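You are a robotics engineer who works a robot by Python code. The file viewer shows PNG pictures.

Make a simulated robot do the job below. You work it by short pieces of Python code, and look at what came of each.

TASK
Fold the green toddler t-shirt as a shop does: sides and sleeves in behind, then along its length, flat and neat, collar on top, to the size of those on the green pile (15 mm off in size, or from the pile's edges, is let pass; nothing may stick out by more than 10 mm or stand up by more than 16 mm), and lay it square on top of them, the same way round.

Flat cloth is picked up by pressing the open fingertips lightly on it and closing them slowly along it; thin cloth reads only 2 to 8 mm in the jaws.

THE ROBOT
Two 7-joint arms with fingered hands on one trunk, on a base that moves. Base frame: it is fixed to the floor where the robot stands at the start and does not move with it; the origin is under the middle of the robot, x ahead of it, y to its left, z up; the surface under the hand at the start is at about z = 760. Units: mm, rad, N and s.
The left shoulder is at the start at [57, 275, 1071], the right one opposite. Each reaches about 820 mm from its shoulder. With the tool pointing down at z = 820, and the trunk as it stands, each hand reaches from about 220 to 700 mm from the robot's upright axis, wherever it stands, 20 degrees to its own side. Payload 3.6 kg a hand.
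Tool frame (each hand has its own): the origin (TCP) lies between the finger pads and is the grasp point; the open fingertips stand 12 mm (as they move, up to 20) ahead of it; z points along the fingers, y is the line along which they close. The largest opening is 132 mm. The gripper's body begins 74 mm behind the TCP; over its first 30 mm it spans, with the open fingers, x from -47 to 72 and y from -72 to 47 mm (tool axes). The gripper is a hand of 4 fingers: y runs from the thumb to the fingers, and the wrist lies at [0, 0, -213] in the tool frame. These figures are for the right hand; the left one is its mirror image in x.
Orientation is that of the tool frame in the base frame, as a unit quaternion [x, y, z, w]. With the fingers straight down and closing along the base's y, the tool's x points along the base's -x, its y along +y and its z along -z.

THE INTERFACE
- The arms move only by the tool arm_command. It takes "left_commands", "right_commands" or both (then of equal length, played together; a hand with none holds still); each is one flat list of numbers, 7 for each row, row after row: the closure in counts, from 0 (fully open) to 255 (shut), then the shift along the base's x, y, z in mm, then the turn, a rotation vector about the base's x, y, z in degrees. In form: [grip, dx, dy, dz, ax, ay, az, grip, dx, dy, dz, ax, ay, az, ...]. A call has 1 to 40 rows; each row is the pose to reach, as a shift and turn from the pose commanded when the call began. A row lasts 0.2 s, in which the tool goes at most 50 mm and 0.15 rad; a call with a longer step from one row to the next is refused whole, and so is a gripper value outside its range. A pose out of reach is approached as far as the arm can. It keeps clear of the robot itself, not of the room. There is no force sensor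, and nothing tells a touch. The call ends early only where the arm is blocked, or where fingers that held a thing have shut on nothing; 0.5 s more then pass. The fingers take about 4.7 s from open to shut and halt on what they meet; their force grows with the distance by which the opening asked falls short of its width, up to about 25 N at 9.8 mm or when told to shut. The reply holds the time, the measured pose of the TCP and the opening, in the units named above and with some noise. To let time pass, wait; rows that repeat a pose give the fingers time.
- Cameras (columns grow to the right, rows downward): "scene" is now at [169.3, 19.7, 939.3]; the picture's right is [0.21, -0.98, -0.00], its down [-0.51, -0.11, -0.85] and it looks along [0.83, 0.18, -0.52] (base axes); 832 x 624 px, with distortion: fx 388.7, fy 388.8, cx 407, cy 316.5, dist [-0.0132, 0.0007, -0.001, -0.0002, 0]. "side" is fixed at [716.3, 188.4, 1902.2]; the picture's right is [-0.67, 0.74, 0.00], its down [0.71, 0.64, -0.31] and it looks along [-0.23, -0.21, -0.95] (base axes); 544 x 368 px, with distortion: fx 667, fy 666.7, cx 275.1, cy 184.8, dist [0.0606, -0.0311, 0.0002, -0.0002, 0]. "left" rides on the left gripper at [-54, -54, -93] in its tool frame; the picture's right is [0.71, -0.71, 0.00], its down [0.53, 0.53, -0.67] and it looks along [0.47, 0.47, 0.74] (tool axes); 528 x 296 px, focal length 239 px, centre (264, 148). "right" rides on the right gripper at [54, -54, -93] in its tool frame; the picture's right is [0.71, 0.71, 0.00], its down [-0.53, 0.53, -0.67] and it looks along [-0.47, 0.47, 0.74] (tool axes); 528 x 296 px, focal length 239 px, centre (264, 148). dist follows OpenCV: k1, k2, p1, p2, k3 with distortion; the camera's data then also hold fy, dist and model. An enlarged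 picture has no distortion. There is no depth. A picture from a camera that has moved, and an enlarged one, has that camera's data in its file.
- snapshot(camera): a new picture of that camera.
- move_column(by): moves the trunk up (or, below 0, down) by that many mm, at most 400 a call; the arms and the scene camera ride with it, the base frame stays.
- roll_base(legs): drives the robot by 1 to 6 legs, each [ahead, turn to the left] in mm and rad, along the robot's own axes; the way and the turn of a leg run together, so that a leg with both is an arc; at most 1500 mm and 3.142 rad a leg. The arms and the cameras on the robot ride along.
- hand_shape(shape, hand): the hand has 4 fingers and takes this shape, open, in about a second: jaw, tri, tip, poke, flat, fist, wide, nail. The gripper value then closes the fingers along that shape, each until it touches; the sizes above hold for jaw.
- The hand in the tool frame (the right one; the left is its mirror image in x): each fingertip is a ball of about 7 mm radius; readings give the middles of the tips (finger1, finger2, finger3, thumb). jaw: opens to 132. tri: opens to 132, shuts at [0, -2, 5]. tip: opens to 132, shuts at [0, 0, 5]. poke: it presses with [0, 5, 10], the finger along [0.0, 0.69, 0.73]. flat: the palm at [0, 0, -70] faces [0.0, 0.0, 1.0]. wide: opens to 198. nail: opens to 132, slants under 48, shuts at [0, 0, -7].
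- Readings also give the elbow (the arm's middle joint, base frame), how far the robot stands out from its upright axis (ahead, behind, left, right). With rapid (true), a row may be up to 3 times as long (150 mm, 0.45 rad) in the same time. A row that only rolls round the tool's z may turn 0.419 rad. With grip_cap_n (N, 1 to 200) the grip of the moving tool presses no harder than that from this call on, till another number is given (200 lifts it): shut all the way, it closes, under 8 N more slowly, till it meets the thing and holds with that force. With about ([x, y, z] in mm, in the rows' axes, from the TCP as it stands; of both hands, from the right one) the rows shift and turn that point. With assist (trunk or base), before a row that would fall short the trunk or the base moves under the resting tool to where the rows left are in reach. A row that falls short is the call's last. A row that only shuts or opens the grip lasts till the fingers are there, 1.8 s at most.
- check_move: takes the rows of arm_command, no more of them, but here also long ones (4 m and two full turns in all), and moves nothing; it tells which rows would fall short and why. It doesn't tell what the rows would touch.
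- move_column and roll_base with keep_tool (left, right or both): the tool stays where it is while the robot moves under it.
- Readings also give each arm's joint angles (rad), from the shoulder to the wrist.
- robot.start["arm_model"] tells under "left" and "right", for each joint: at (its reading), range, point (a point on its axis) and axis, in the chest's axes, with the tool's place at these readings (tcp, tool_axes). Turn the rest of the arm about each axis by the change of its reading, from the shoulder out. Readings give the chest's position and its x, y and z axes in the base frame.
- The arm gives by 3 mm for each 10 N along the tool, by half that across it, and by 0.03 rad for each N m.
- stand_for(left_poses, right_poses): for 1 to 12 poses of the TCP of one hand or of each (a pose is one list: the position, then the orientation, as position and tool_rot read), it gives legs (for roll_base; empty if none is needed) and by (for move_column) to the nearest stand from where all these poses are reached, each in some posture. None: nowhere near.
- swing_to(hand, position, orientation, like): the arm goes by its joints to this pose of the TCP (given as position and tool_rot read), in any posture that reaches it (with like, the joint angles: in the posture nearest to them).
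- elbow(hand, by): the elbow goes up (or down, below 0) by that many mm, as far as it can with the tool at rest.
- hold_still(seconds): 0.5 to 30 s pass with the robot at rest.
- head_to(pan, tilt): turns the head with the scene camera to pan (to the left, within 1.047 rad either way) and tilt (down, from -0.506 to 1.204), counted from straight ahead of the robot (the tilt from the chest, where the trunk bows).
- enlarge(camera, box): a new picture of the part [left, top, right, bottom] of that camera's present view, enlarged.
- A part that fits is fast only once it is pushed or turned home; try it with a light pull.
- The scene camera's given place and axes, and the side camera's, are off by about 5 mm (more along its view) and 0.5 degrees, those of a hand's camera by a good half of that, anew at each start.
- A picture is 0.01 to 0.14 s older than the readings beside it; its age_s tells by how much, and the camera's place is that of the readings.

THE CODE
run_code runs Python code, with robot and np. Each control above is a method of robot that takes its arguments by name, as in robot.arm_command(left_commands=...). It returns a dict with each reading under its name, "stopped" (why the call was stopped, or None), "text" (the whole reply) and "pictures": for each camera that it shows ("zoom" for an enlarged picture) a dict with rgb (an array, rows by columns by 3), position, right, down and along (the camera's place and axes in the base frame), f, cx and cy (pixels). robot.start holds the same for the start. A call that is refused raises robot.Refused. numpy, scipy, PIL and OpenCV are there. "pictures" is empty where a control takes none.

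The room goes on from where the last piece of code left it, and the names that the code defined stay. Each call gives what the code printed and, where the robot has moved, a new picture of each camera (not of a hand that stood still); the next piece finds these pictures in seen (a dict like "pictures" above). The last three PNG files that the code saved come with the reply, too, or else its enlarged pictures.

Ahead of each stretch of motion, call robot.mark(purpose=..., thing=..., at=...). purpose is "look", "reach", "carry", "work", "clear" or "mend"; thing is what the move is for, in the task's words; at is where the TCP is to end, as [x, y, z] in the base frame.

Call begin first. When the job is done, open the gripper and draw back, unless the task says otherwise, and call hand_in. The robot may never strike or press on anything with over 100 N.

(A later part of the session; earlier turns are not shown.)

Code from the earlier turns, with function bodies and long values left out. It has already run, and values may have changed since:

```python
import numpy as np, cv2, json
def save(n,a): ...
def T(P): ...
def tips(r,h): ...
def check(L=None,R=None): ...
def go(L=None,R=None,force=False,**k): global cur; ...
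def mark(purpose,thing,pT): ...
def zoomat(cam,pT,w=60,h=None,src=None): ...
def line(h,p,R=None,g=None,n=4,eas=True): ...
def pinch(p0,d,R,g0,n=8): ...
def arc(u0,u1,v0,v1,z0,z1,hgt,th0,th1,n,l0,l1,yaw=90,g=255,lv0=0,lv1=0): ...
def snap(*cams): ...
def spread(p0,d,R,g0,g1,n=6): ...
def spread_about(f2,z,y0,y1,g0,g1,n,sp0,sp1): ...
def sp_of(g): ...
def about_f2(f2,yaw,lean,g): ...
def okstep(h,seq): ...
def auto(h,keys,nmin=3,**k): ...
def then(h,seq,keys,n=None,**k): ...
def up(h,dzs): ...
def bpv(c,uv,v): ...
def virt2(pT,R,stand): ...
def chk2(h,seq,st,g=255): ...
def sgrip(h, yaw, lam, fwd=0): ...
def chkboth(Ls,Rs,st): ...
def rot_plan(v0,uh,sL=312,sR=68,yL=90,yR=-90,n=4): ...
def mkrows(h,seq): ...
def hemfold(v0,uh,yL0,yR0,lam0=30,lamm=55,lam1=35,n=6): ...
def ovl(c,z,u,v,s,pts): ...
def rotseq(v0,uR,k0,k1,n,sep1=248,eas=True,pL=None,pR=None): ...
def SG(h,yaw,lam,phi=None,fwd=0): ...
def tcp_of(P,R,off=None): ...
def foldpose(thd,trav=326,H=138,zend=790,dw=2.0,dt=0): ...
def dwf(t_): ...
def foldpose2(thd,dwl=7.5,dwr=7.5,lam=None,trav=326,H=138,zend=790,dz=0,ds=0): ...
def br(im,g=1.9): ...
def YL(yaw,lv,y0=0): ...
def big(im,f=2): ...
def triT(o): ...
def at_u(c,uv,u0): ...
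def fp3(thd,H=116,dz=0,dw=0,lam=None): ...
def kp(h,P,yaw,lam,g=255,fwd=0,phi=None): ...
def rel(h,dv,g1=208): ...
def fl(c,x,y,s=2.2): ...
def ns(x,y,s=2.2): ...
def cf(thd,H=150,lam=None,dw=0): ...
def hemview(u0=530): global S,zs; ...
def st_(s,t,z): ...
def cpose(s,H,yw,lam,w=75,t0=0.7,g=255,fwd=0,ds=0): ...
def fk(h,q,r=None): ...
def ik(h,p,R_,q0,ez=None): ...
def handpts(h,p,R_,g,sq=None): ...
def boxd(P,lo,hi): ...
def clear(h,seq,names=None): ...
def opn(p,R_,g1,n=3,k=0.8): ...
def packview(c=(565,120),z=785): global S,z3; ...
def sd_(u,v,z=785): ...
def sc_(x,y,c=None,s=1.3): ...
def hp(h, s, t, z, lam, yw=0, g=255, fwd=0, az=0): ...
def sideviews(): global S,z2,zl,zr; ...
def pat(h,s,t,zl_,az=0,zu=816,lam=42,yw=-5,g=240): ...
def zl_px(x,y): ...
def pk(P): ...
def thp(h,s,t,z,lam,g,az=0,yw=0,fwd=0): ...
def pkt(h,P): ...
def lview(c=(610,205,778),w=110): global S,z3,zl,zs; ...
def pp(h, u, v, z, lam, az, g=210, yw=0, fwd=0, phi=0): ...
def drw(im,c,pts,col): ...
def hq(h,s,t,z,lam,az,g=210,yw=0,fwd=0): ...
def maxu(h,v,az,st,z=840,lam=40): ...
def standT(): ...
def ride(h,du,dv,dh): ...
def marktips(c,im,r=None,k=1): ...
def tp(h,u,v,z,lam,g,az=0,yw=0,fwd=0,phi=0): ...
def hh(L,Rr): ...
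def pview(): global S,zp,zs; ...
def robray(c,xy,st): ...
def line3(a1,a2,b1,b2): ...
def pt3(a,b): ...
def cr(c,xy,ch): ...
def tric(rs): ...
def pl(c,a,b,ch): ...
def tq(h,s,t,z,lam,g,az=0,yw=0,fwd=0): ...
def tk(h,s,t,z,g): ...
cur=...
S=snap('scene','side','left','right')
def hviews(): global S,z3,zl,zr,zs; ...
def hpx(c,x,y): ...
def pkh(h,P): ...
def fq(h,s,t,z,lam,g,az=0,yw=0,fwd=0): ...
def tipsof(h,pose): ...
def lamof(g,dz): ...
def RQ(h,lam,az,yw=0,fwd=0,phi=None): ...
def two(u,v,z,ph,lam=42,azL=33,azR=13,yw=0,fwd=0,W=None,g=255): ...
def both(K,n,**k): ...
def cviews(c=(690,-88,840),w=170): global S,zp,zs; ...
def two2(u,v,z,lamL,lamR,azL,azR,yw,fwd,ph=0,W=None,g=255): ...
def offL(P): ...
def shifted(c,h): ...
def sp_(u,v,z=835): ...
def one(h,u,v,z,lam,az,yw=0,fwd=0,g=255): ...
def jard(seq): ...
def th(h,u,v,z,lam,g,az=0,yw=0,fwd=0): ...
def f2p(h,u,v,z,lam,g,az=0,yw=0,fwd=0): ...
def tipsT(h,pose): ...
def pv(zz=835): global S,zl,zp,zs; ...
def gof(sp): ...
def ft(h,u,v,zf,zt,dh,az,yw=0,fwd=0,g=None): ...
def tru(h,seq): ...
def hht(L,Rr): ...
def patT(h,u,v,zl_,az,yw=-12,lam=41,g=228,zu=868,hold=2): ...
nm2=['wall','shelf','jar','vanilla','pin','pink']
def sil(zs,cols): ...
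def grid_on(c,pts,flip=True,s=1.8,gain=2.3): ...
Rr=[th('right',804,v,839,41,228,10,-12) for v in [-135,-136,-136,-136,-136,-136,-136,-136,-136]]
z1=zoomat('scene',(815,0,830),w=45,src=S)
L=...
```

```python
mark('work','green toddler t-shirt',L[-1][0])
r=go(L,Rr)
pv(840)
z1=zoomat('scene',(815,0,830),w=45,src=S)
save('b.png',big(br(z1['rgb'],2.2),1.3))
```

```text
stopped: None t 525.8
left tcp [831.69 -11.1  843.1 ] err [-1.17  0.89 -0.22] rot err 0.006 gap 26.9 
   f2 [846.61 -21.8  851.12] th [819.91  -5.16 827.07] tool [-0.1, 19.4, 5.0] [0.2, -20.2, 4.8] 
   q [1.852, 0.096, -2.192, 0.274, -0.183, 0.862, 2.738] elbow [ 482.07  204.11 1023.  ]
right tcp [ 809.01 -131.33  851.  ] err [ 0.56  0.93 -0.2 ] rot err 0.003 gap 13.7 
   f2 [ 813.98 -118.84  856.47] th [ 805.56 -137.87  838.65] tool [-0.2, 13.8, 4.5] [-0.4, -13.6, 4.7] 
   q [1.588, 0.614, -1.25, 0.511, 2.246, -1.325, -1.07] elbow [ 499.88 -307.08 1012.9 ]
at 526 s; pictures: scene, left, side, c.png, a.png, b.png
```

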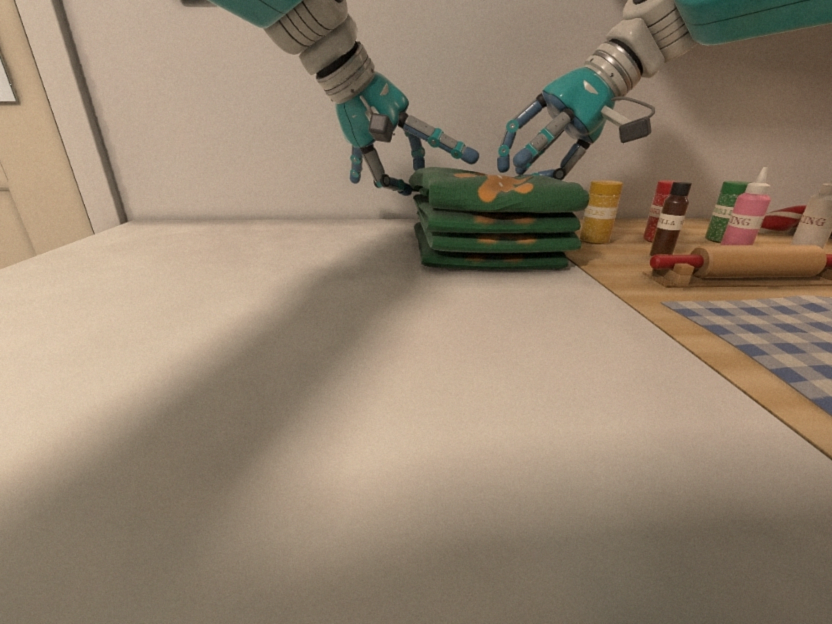

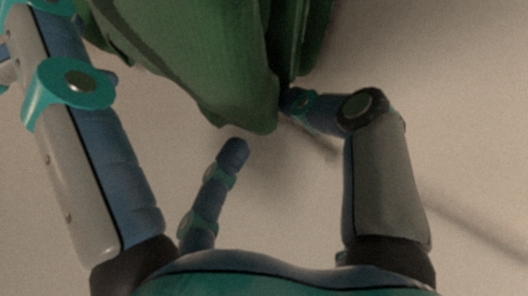

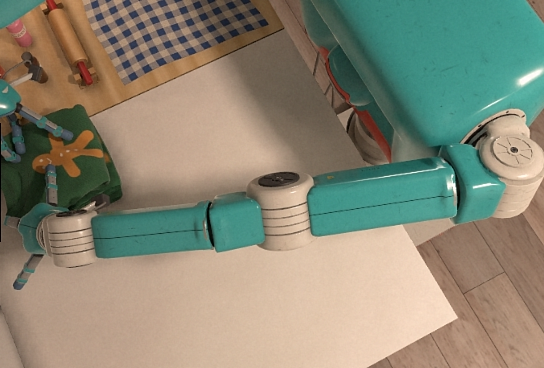

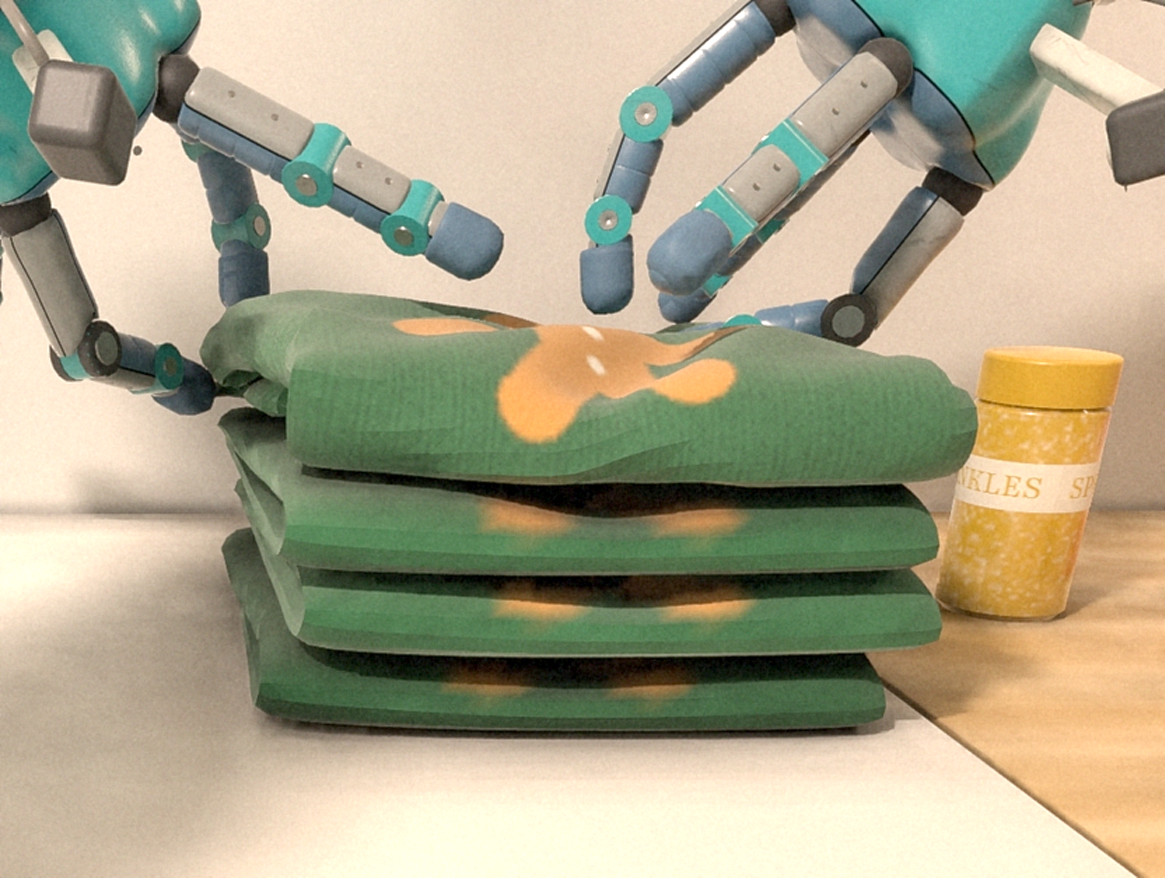

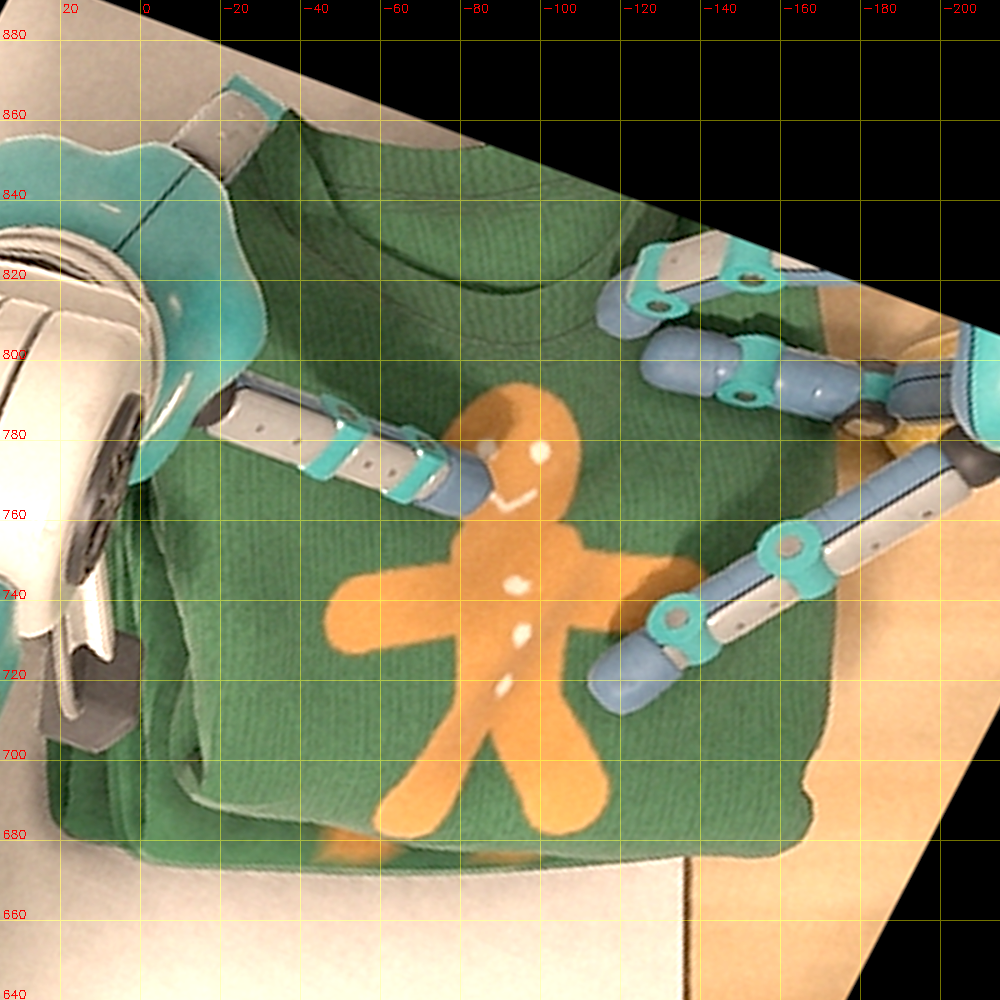

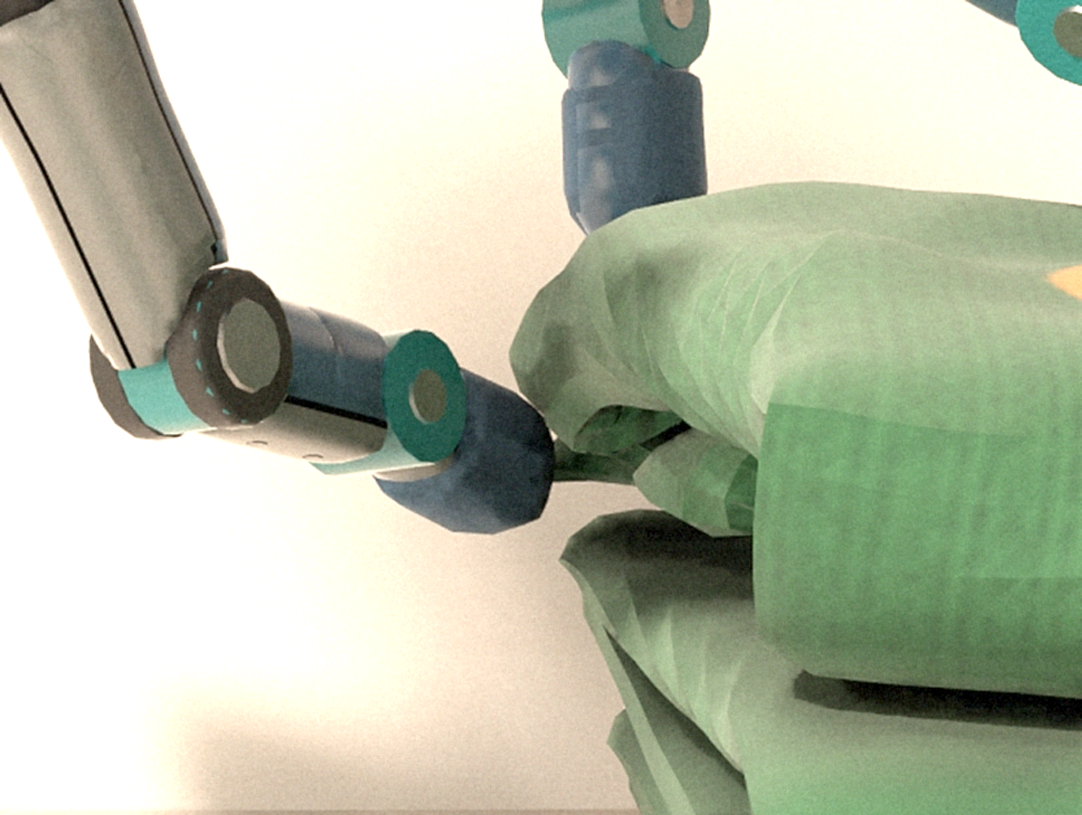

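```python
def lowpts(h,s):
    P,r_=handpts(h,*tru(h,[s])[0]);return P,r_
for lam in (48,54,58):
    s=th('left',792,-38,830,lam,220,25,-6)
    P,r_=lowpts('left',s)
    b=P[:,2]-r_
    idx=np.argsort(b)[:10]
    print(lam,tipsT('left',s));print([ (np.round(P[i]).tolist(),round(float(b[i]))) for i in idx])
```

```text
48 [[804.0, -55.0, 852.0], [792.0, -38.0, 830.0], [875.0, 10.0, 843.0], [712.0, -86.0, 857.0]]
[([765.0, 7.0, 826.0], 816), ([765.0, 7.0, 826.0], 816), ([771.0, -2.0, 827.0], 818), ([776.0, -11.0, 828.0], 819), ([781.0, -20.0, 828.0], 820), ([787.0, -29.0, 829.0], 821), ([792.0, -38.0, 830.0], 822), ([763.0, 11.0, 835.0], 824), ([762.0, 16.0, 844.0], 833), ([877.0, 11.0, 842.0], 835)]
54 [[803.0, -52.0, 854.0], [792.0, -38.0, 830.0], [875.0, 12.0, 842.0], [711.0, -83.0, 858.0]]
[([766.0, 6.0, 821.0], 810), ([766.0, 6.0, 821.0], 811), ([771.0, -3.0, 823.0], 813), ([776.0, -11.0, 824.0], 815), ([781.0, -20.0, 826.0], 818), ([763.0, 11.0, 829.0], 818), ([787.0, -29.0, 828.0], 820), ([792.0, -38.0, 830.0], 822), ([761.0, 17.0, 837.0], 826), ([759.0, 22.0, 845.0], 834)]
58 [[802.0, -51.0, 856.0], [792.0, -38.0, 830.0], [874.0, 12.0, 841.0], [710.0, -81.0, 858.0]]
[([766.0, 5.0, 817.0], 807), ([766.0, 5.0, 817.0], 807), ([771.0, -3.0, 820.0], 810), ([776.0, -12.0, 822.0], 813), ([763.0, 11.0, 825.0], 814), ([781.0, -20.0, 825.0], 816), ([787.0, -29.0, 827.0], 819), ([761.0, 17.0, 833.0], 822), ([792.0, -38.0, 830.0], 822), ([758.0, 23.0, 840.0], 829)]
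at 526 s; pictures: none, as the robot has not moved
```

```python
def pressL(u,v,zl_=830,az=25,yw=-10,lam=51,g=220,hold=3,zu=868):
    return [th('left',u,v,z_,lam,g,az,yw) for z_ in [856,846,838,833]+[zl_]*hold+[840,854,zu]]
L=[th('left',819,10,828,40,203,34,-18),th('left',816,19,832,41,204,33,-17)]
L=then('left',L,[th('left',810,24,852,44,208,30,-14),th('left',802,2,871,48,215,27,-12),th('left',792,-38,868,51,220,25,-10)],nmin=7)
PL=pressL(792,-38)
Rr=[th('right',804,-136,839,41,228,10,-12),th('right',804,-136,845,41,228,10,-12),th('right',804,-136,856,41,228,10,-12)]
Rr=then('right',Rr,[th('right',798,-148,867,41,226,11,-12),th('right',775,-172,868,42,222,13,-12)],n=len(L)-3)
Rr=Rr+[Rr[-1]]*len(PL)
print(len(L),[round(hht([a],[b])) for a,b in zip(L+PL,Rr)],clear('left',L+PL,nm2),clear('right',Rr,nm2),jard(Rr),check(L+PL,Rr),okstep('left',L+PL),okstep('right',Rr))
print([tipsT('left',s)[1] for s in L]);print(tipsT('left',PL[5]))
```

```text
9 [52, 55, 57, 61, 63, 58, 52, 45, 40, 42, 45, 48, 50, 52, 52, 52, 47, 42, 40] {} {'shelf': (26.5, 5), 'jar': (21.0, 6)} (25.6, 25) every row is in reach True True
[[819.0, 10.0, 828.0], [816.0, 19.0, 832.0], [814.0, 22.0, 839.0], [811.0, 24.0, 849.0], [807.0, 19.0, 861.0], [802.0, 4.0, 871.0], [798.0, -12.0, 871.0], [794.0, -28.0, 870.0], [792.0, -38.0, 868.0]]
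[[805.0, -53.0, 853.0], [792.0, -38.0, 830.0], [873.0, 15.0, 837.0], [715.0, -87.0, 863.0]]
at 526 s; pictures: scene, side
```

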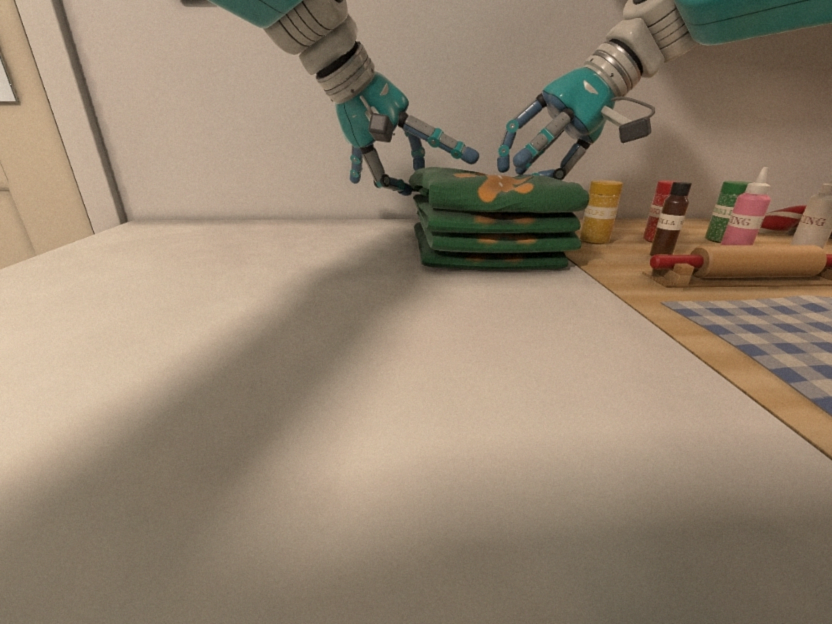

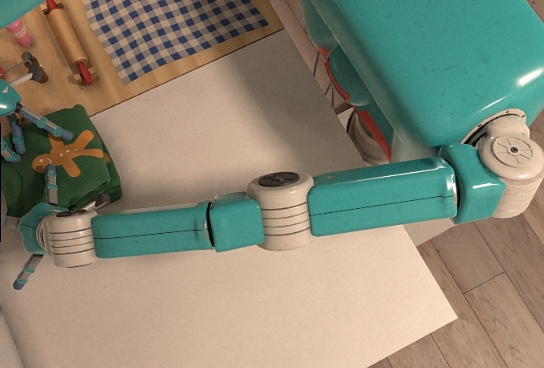

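```python
mark('reach','green toddler t-shirt',L[-1][0])
r=go(L,Rr[:len(L)])
pv(840)
```

```text
stopped: None t 528.0
left tcp [798.62 -50.97 882.5 ] err [ 0.29 -0.19 -0.29] rot err 0.003 gap 17.6 
   f2 [807.88 -62.24 892.47] th [793.91 -47.85 866.08] tool [0.3, 17.0, 4.8] [0.0, -16.1, 6.5] 
   q [1.948, 0.316, -1.988, 0.782, -0.176, 0.557, 2.423] elbow [ 488.34  254.26 1079.  ]
right tcp [ 781.17 -167.46  880.4 ] err [ 0.92  0.16 -0.93] rot err 0.005 gap 16.0 
   f2 [ 786.07 -153.65  886.27] th [ 777.01 -173.83  865.35] tool [1.0, 14.8, 5.4] [-0.4, -15.6, 6.4] 
   q [1.539, 0.883, -1.211, 0.929, 2.224, -1.23, -0.883] elbow [ 473.07 -387.7  1027.  ]
at 528 s; pictures: scene, right, left, side, c.png, b.png, a.png
```

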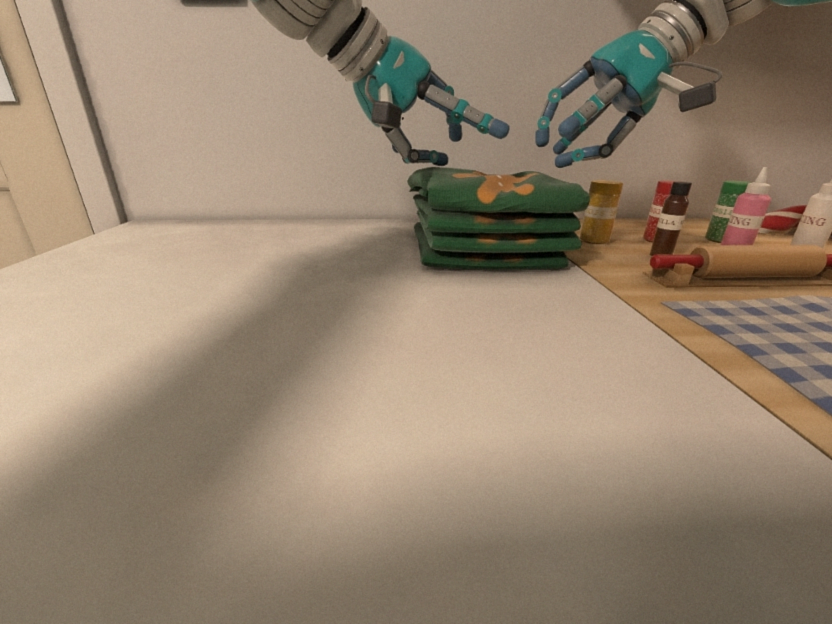

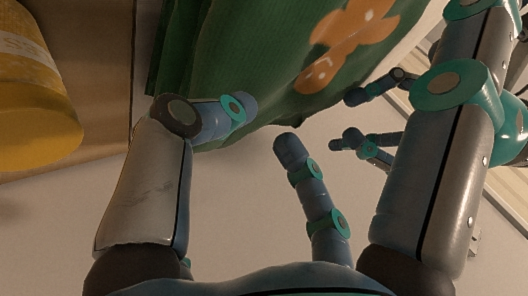

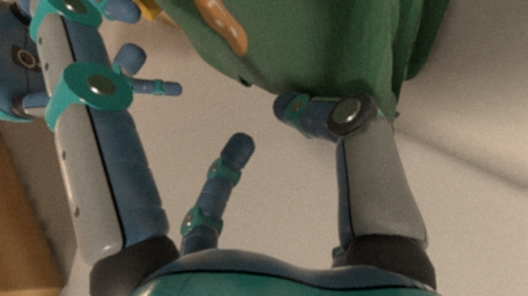

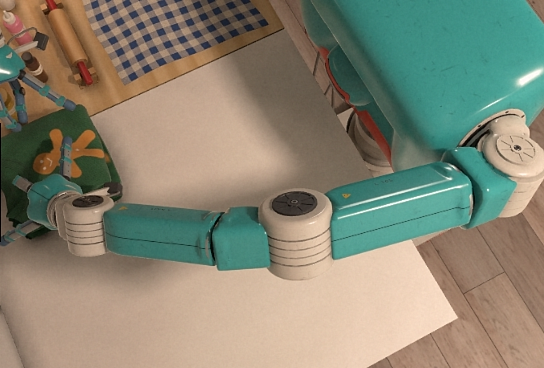

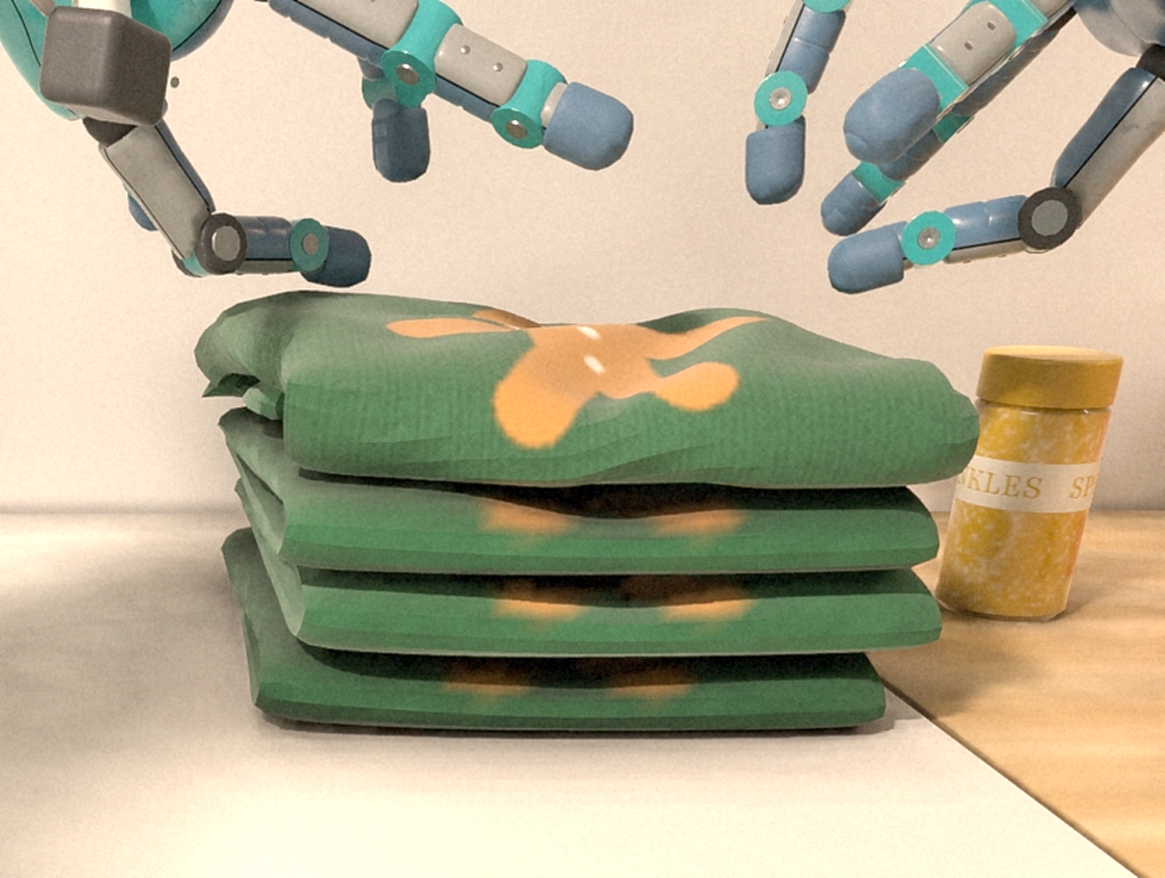

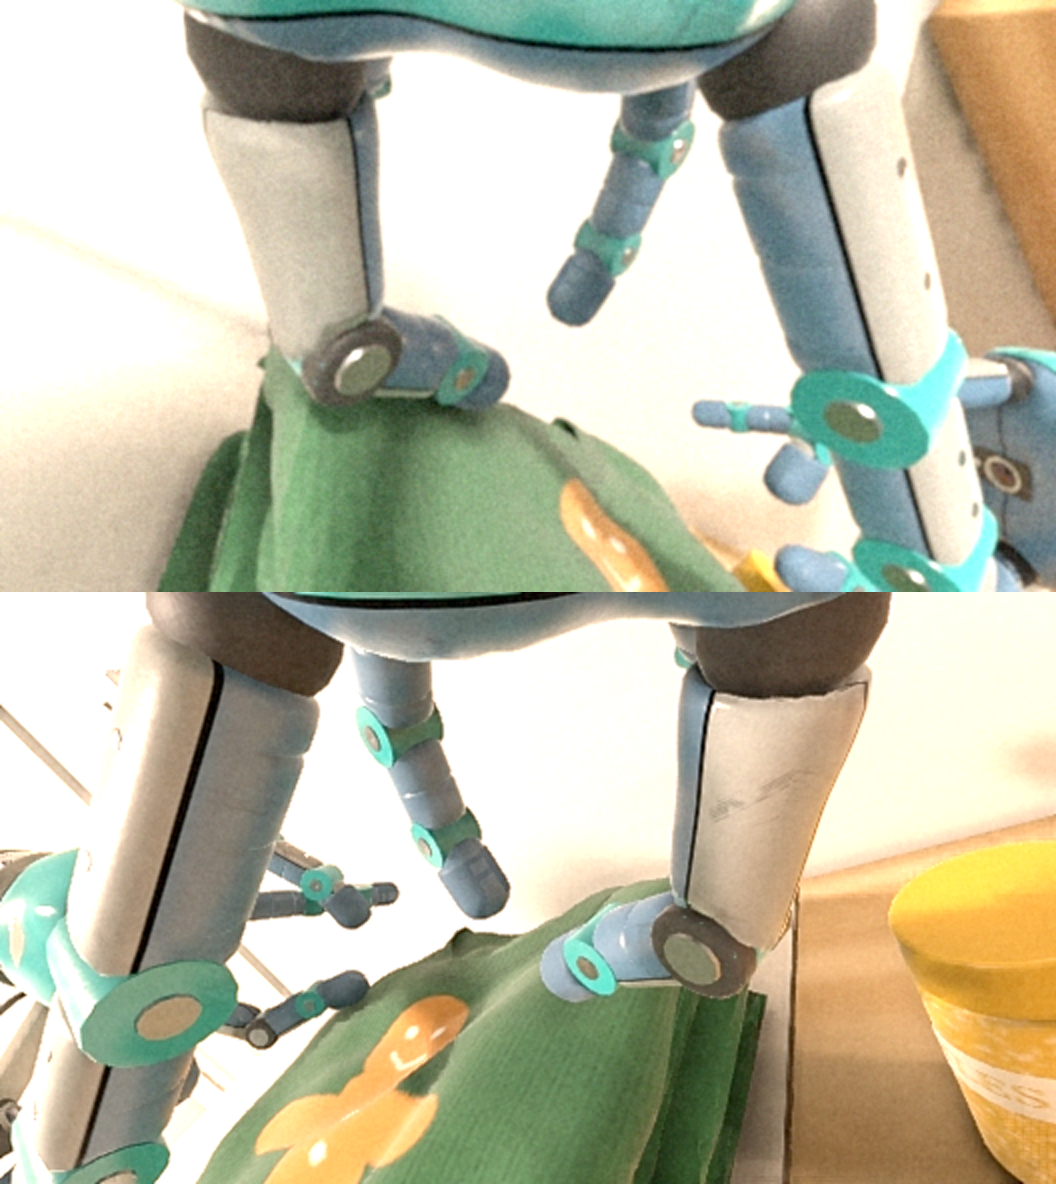

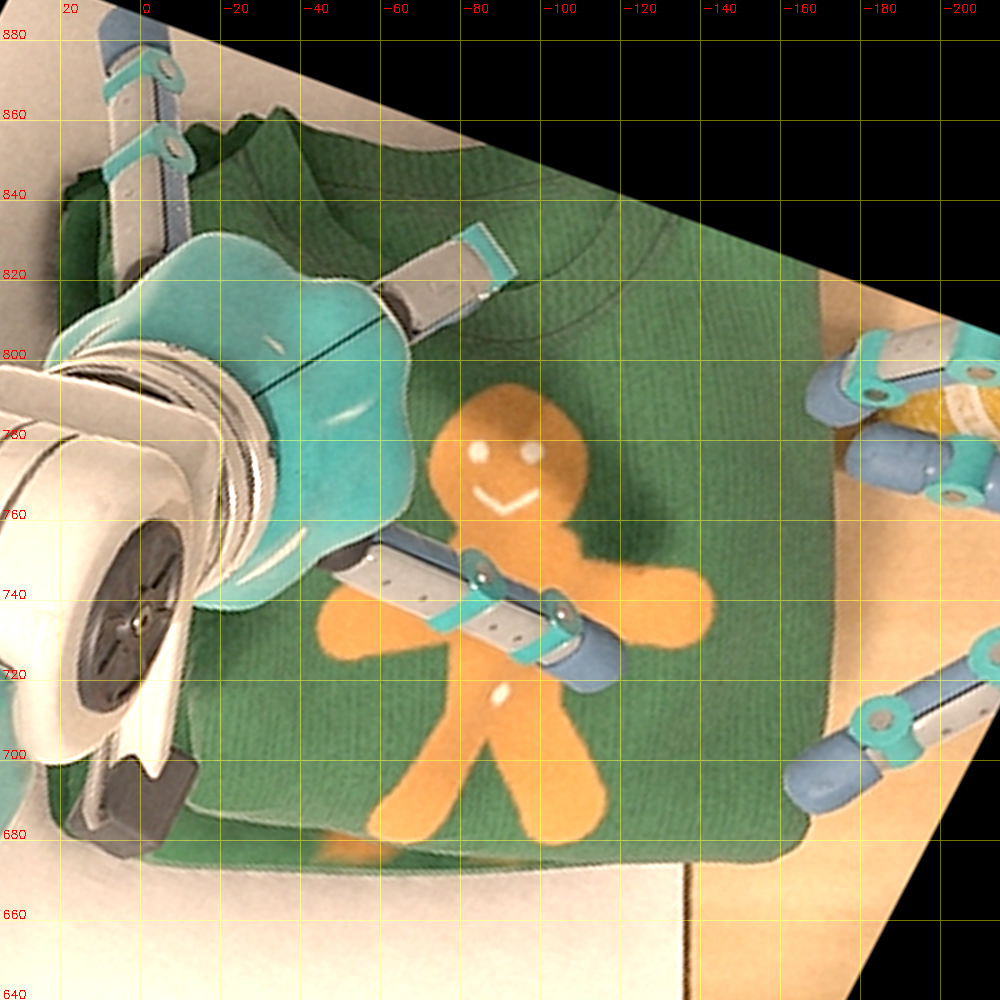

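```python
PL=[th('left',792,v_,z_,51,220,25,-10) for v_,z_ in [(-38,858),(-40,848),(-42,840),(-43,834),(-43,831),(-43,830)]]
mark('work','green toddler t-shirt',PL[-1][0])
r=go(PL,None)
pv(840)
```

```text
stopped: None t 529.7
left tcp [798.94 -55.01 848.7 ] err [0.6  0.77 3.91] rot err 0.005 gap 18.3 
   f2 [808.21 -66.24 858.71] th [795.1  -51.76 838.15] tool [0.3, 17.0, 4.8] [0.0, -11.3, 3.0] 
   q [1.883, 0.276, -1.977, 0.744, -0.182, 0.525, 2.386] elbow [ 491.13  249.   1054.9 ]
at 530 s; pictures: scene, left, side, c.png, b.png, a.png
```

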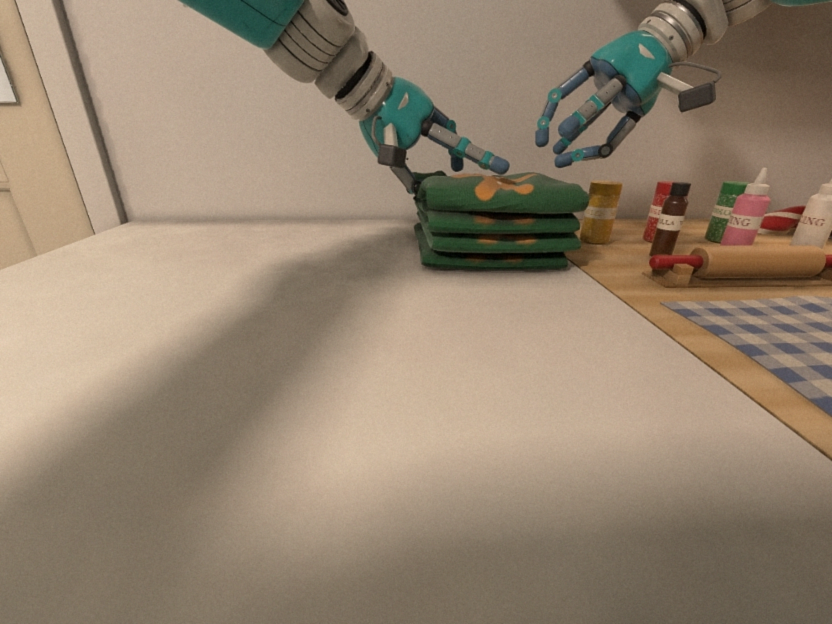

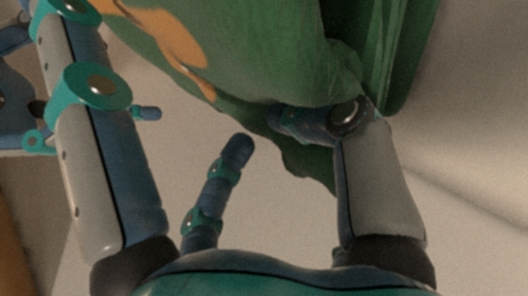

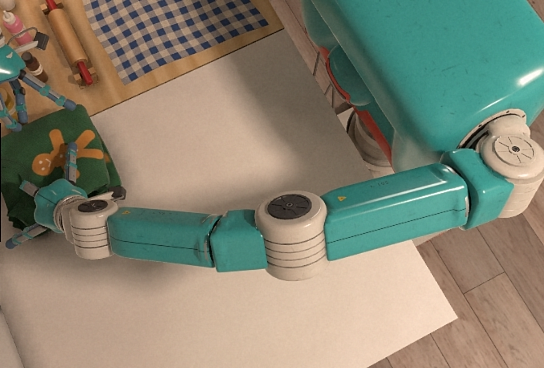

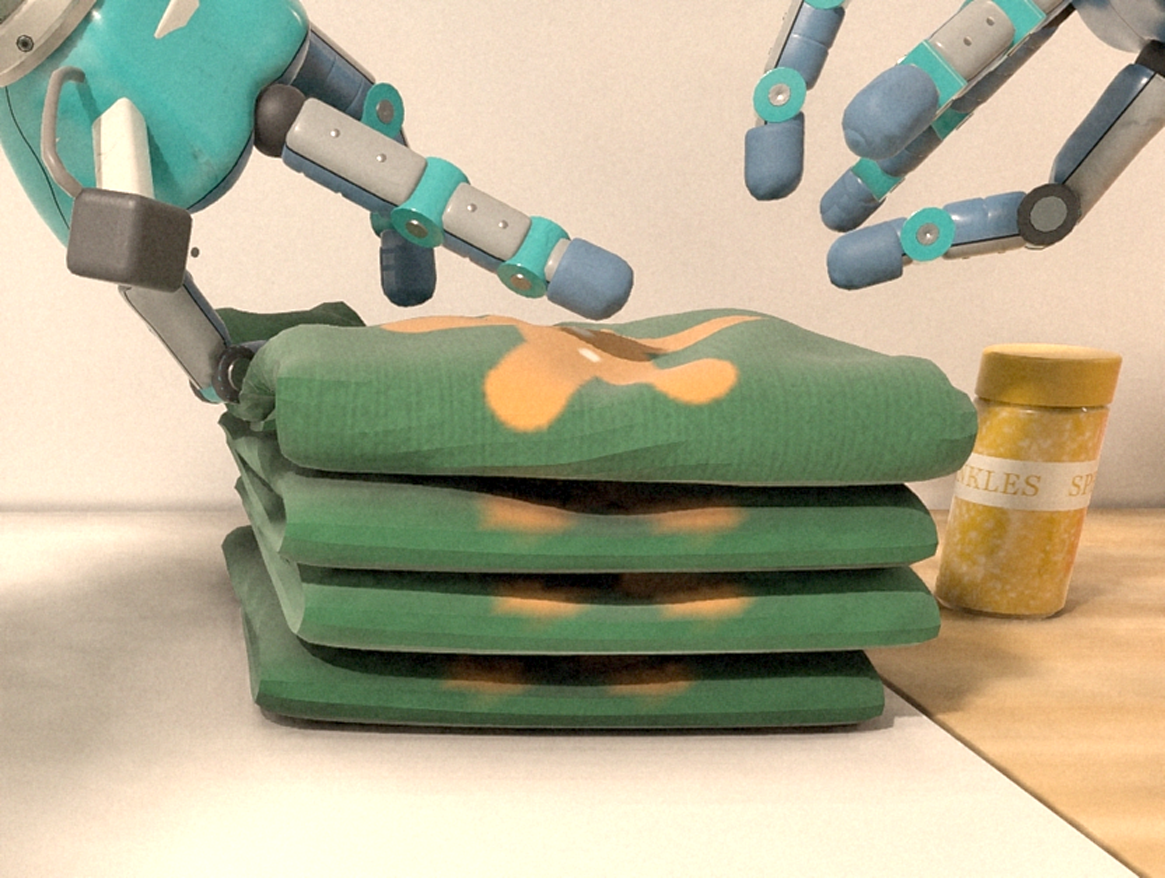

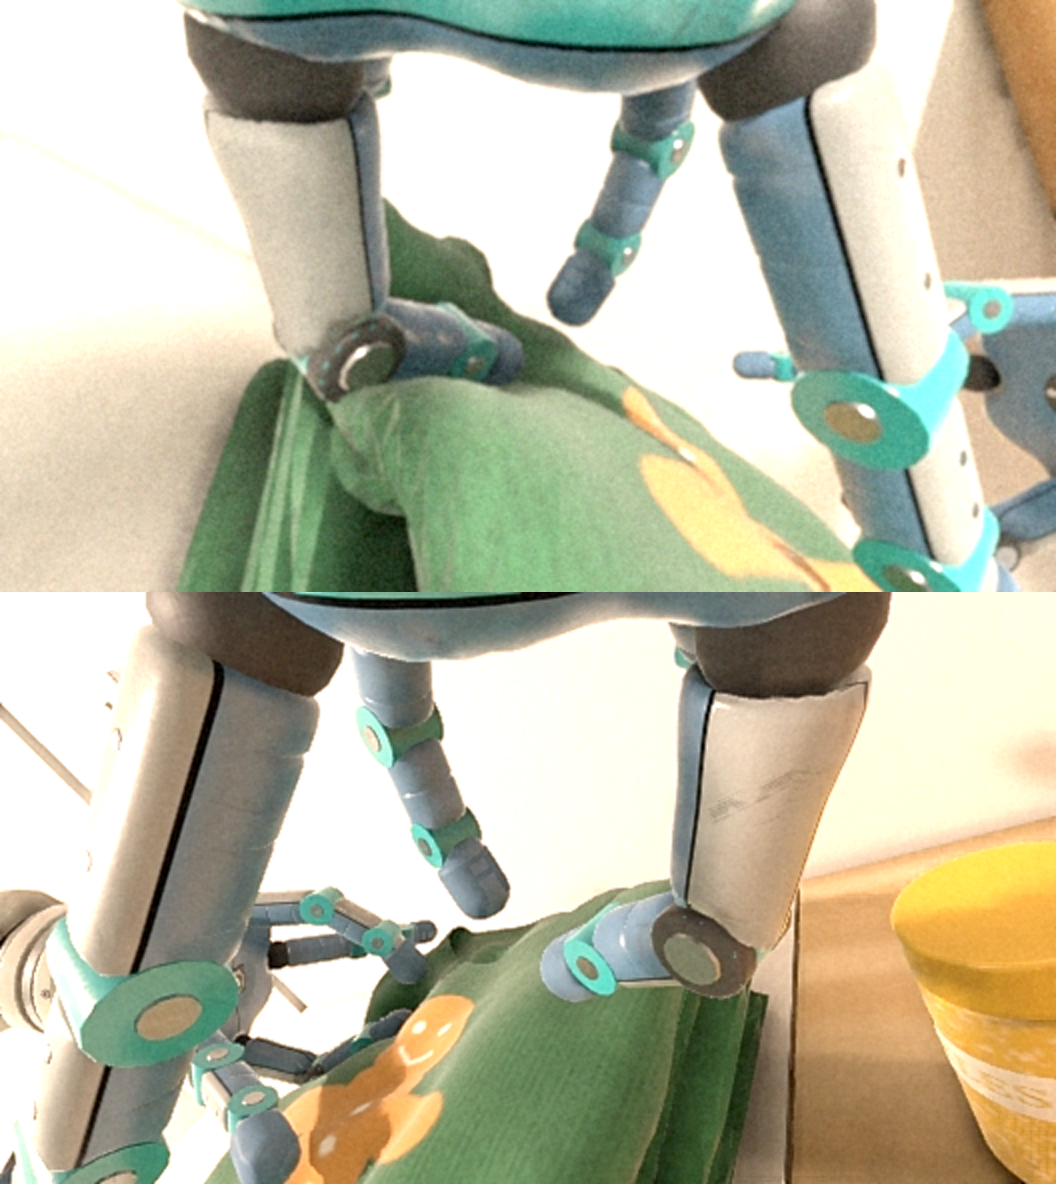

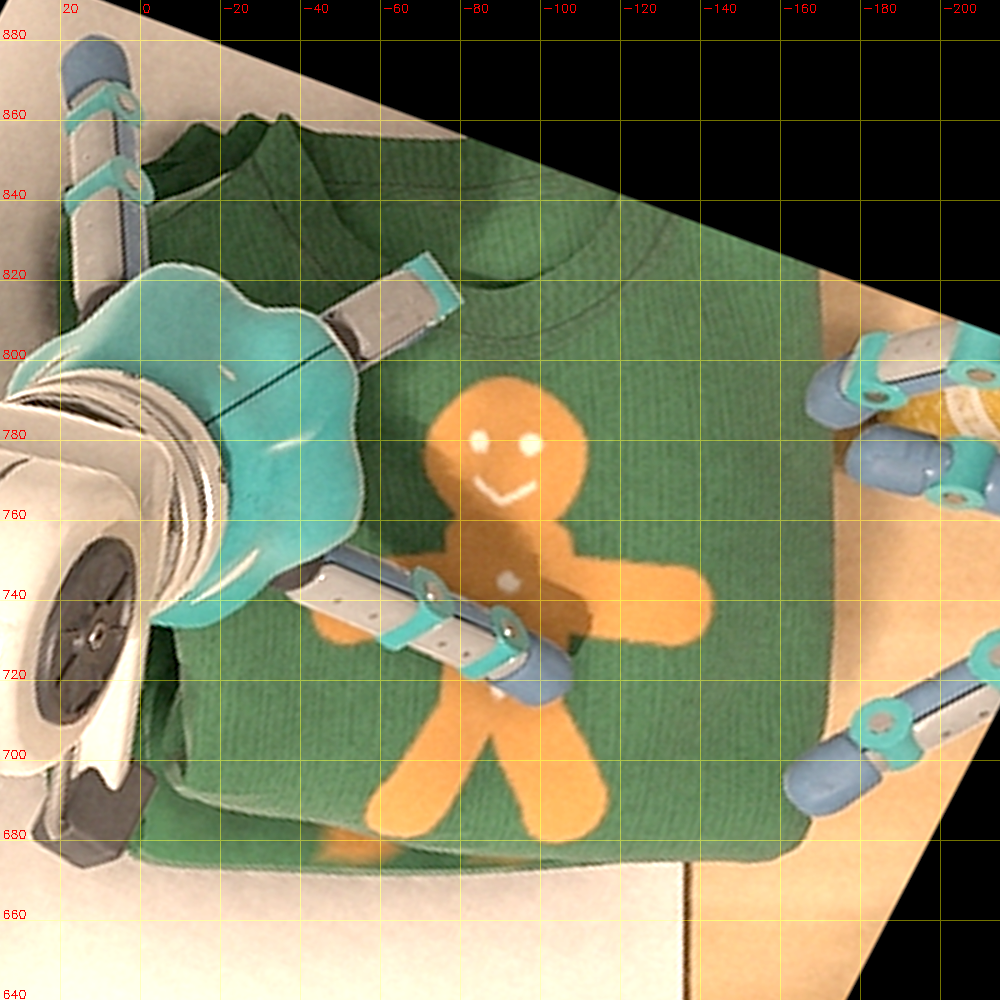

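```python
L=[th('left',u_,v_,z_,51,220,25,-10) for u_,v_,z_ in [(792,-43,836),(792,-43,846),(791,-43,858),(784,-42,867),(770,-41,869),(760,-40,868)]]
mark('work','green toddler t-shirt',L[-1][0])
r=go(L,None)
pv(840)
```

```text
stopped: None t 531.3
left tcp [766.95 -52.93 882.7 ] err [ 0.61 -0.15 -0.09] rot err 0.003 gap 19.1 
   f2 [776.23 -64.18 892.67] th [762.09 -48.61 866.46] tool [0.3, 17.0, 4.8] [0.5, -16.6, 5.5] 
   q [2.023, 0.403, -2.023, 1.052, -0.18, 0.396, 2.475] elbow [ 482.77  274.91 1110.1 ]
at 531 s; pictures: scene, left, side, c.png, b.png, a.png
```

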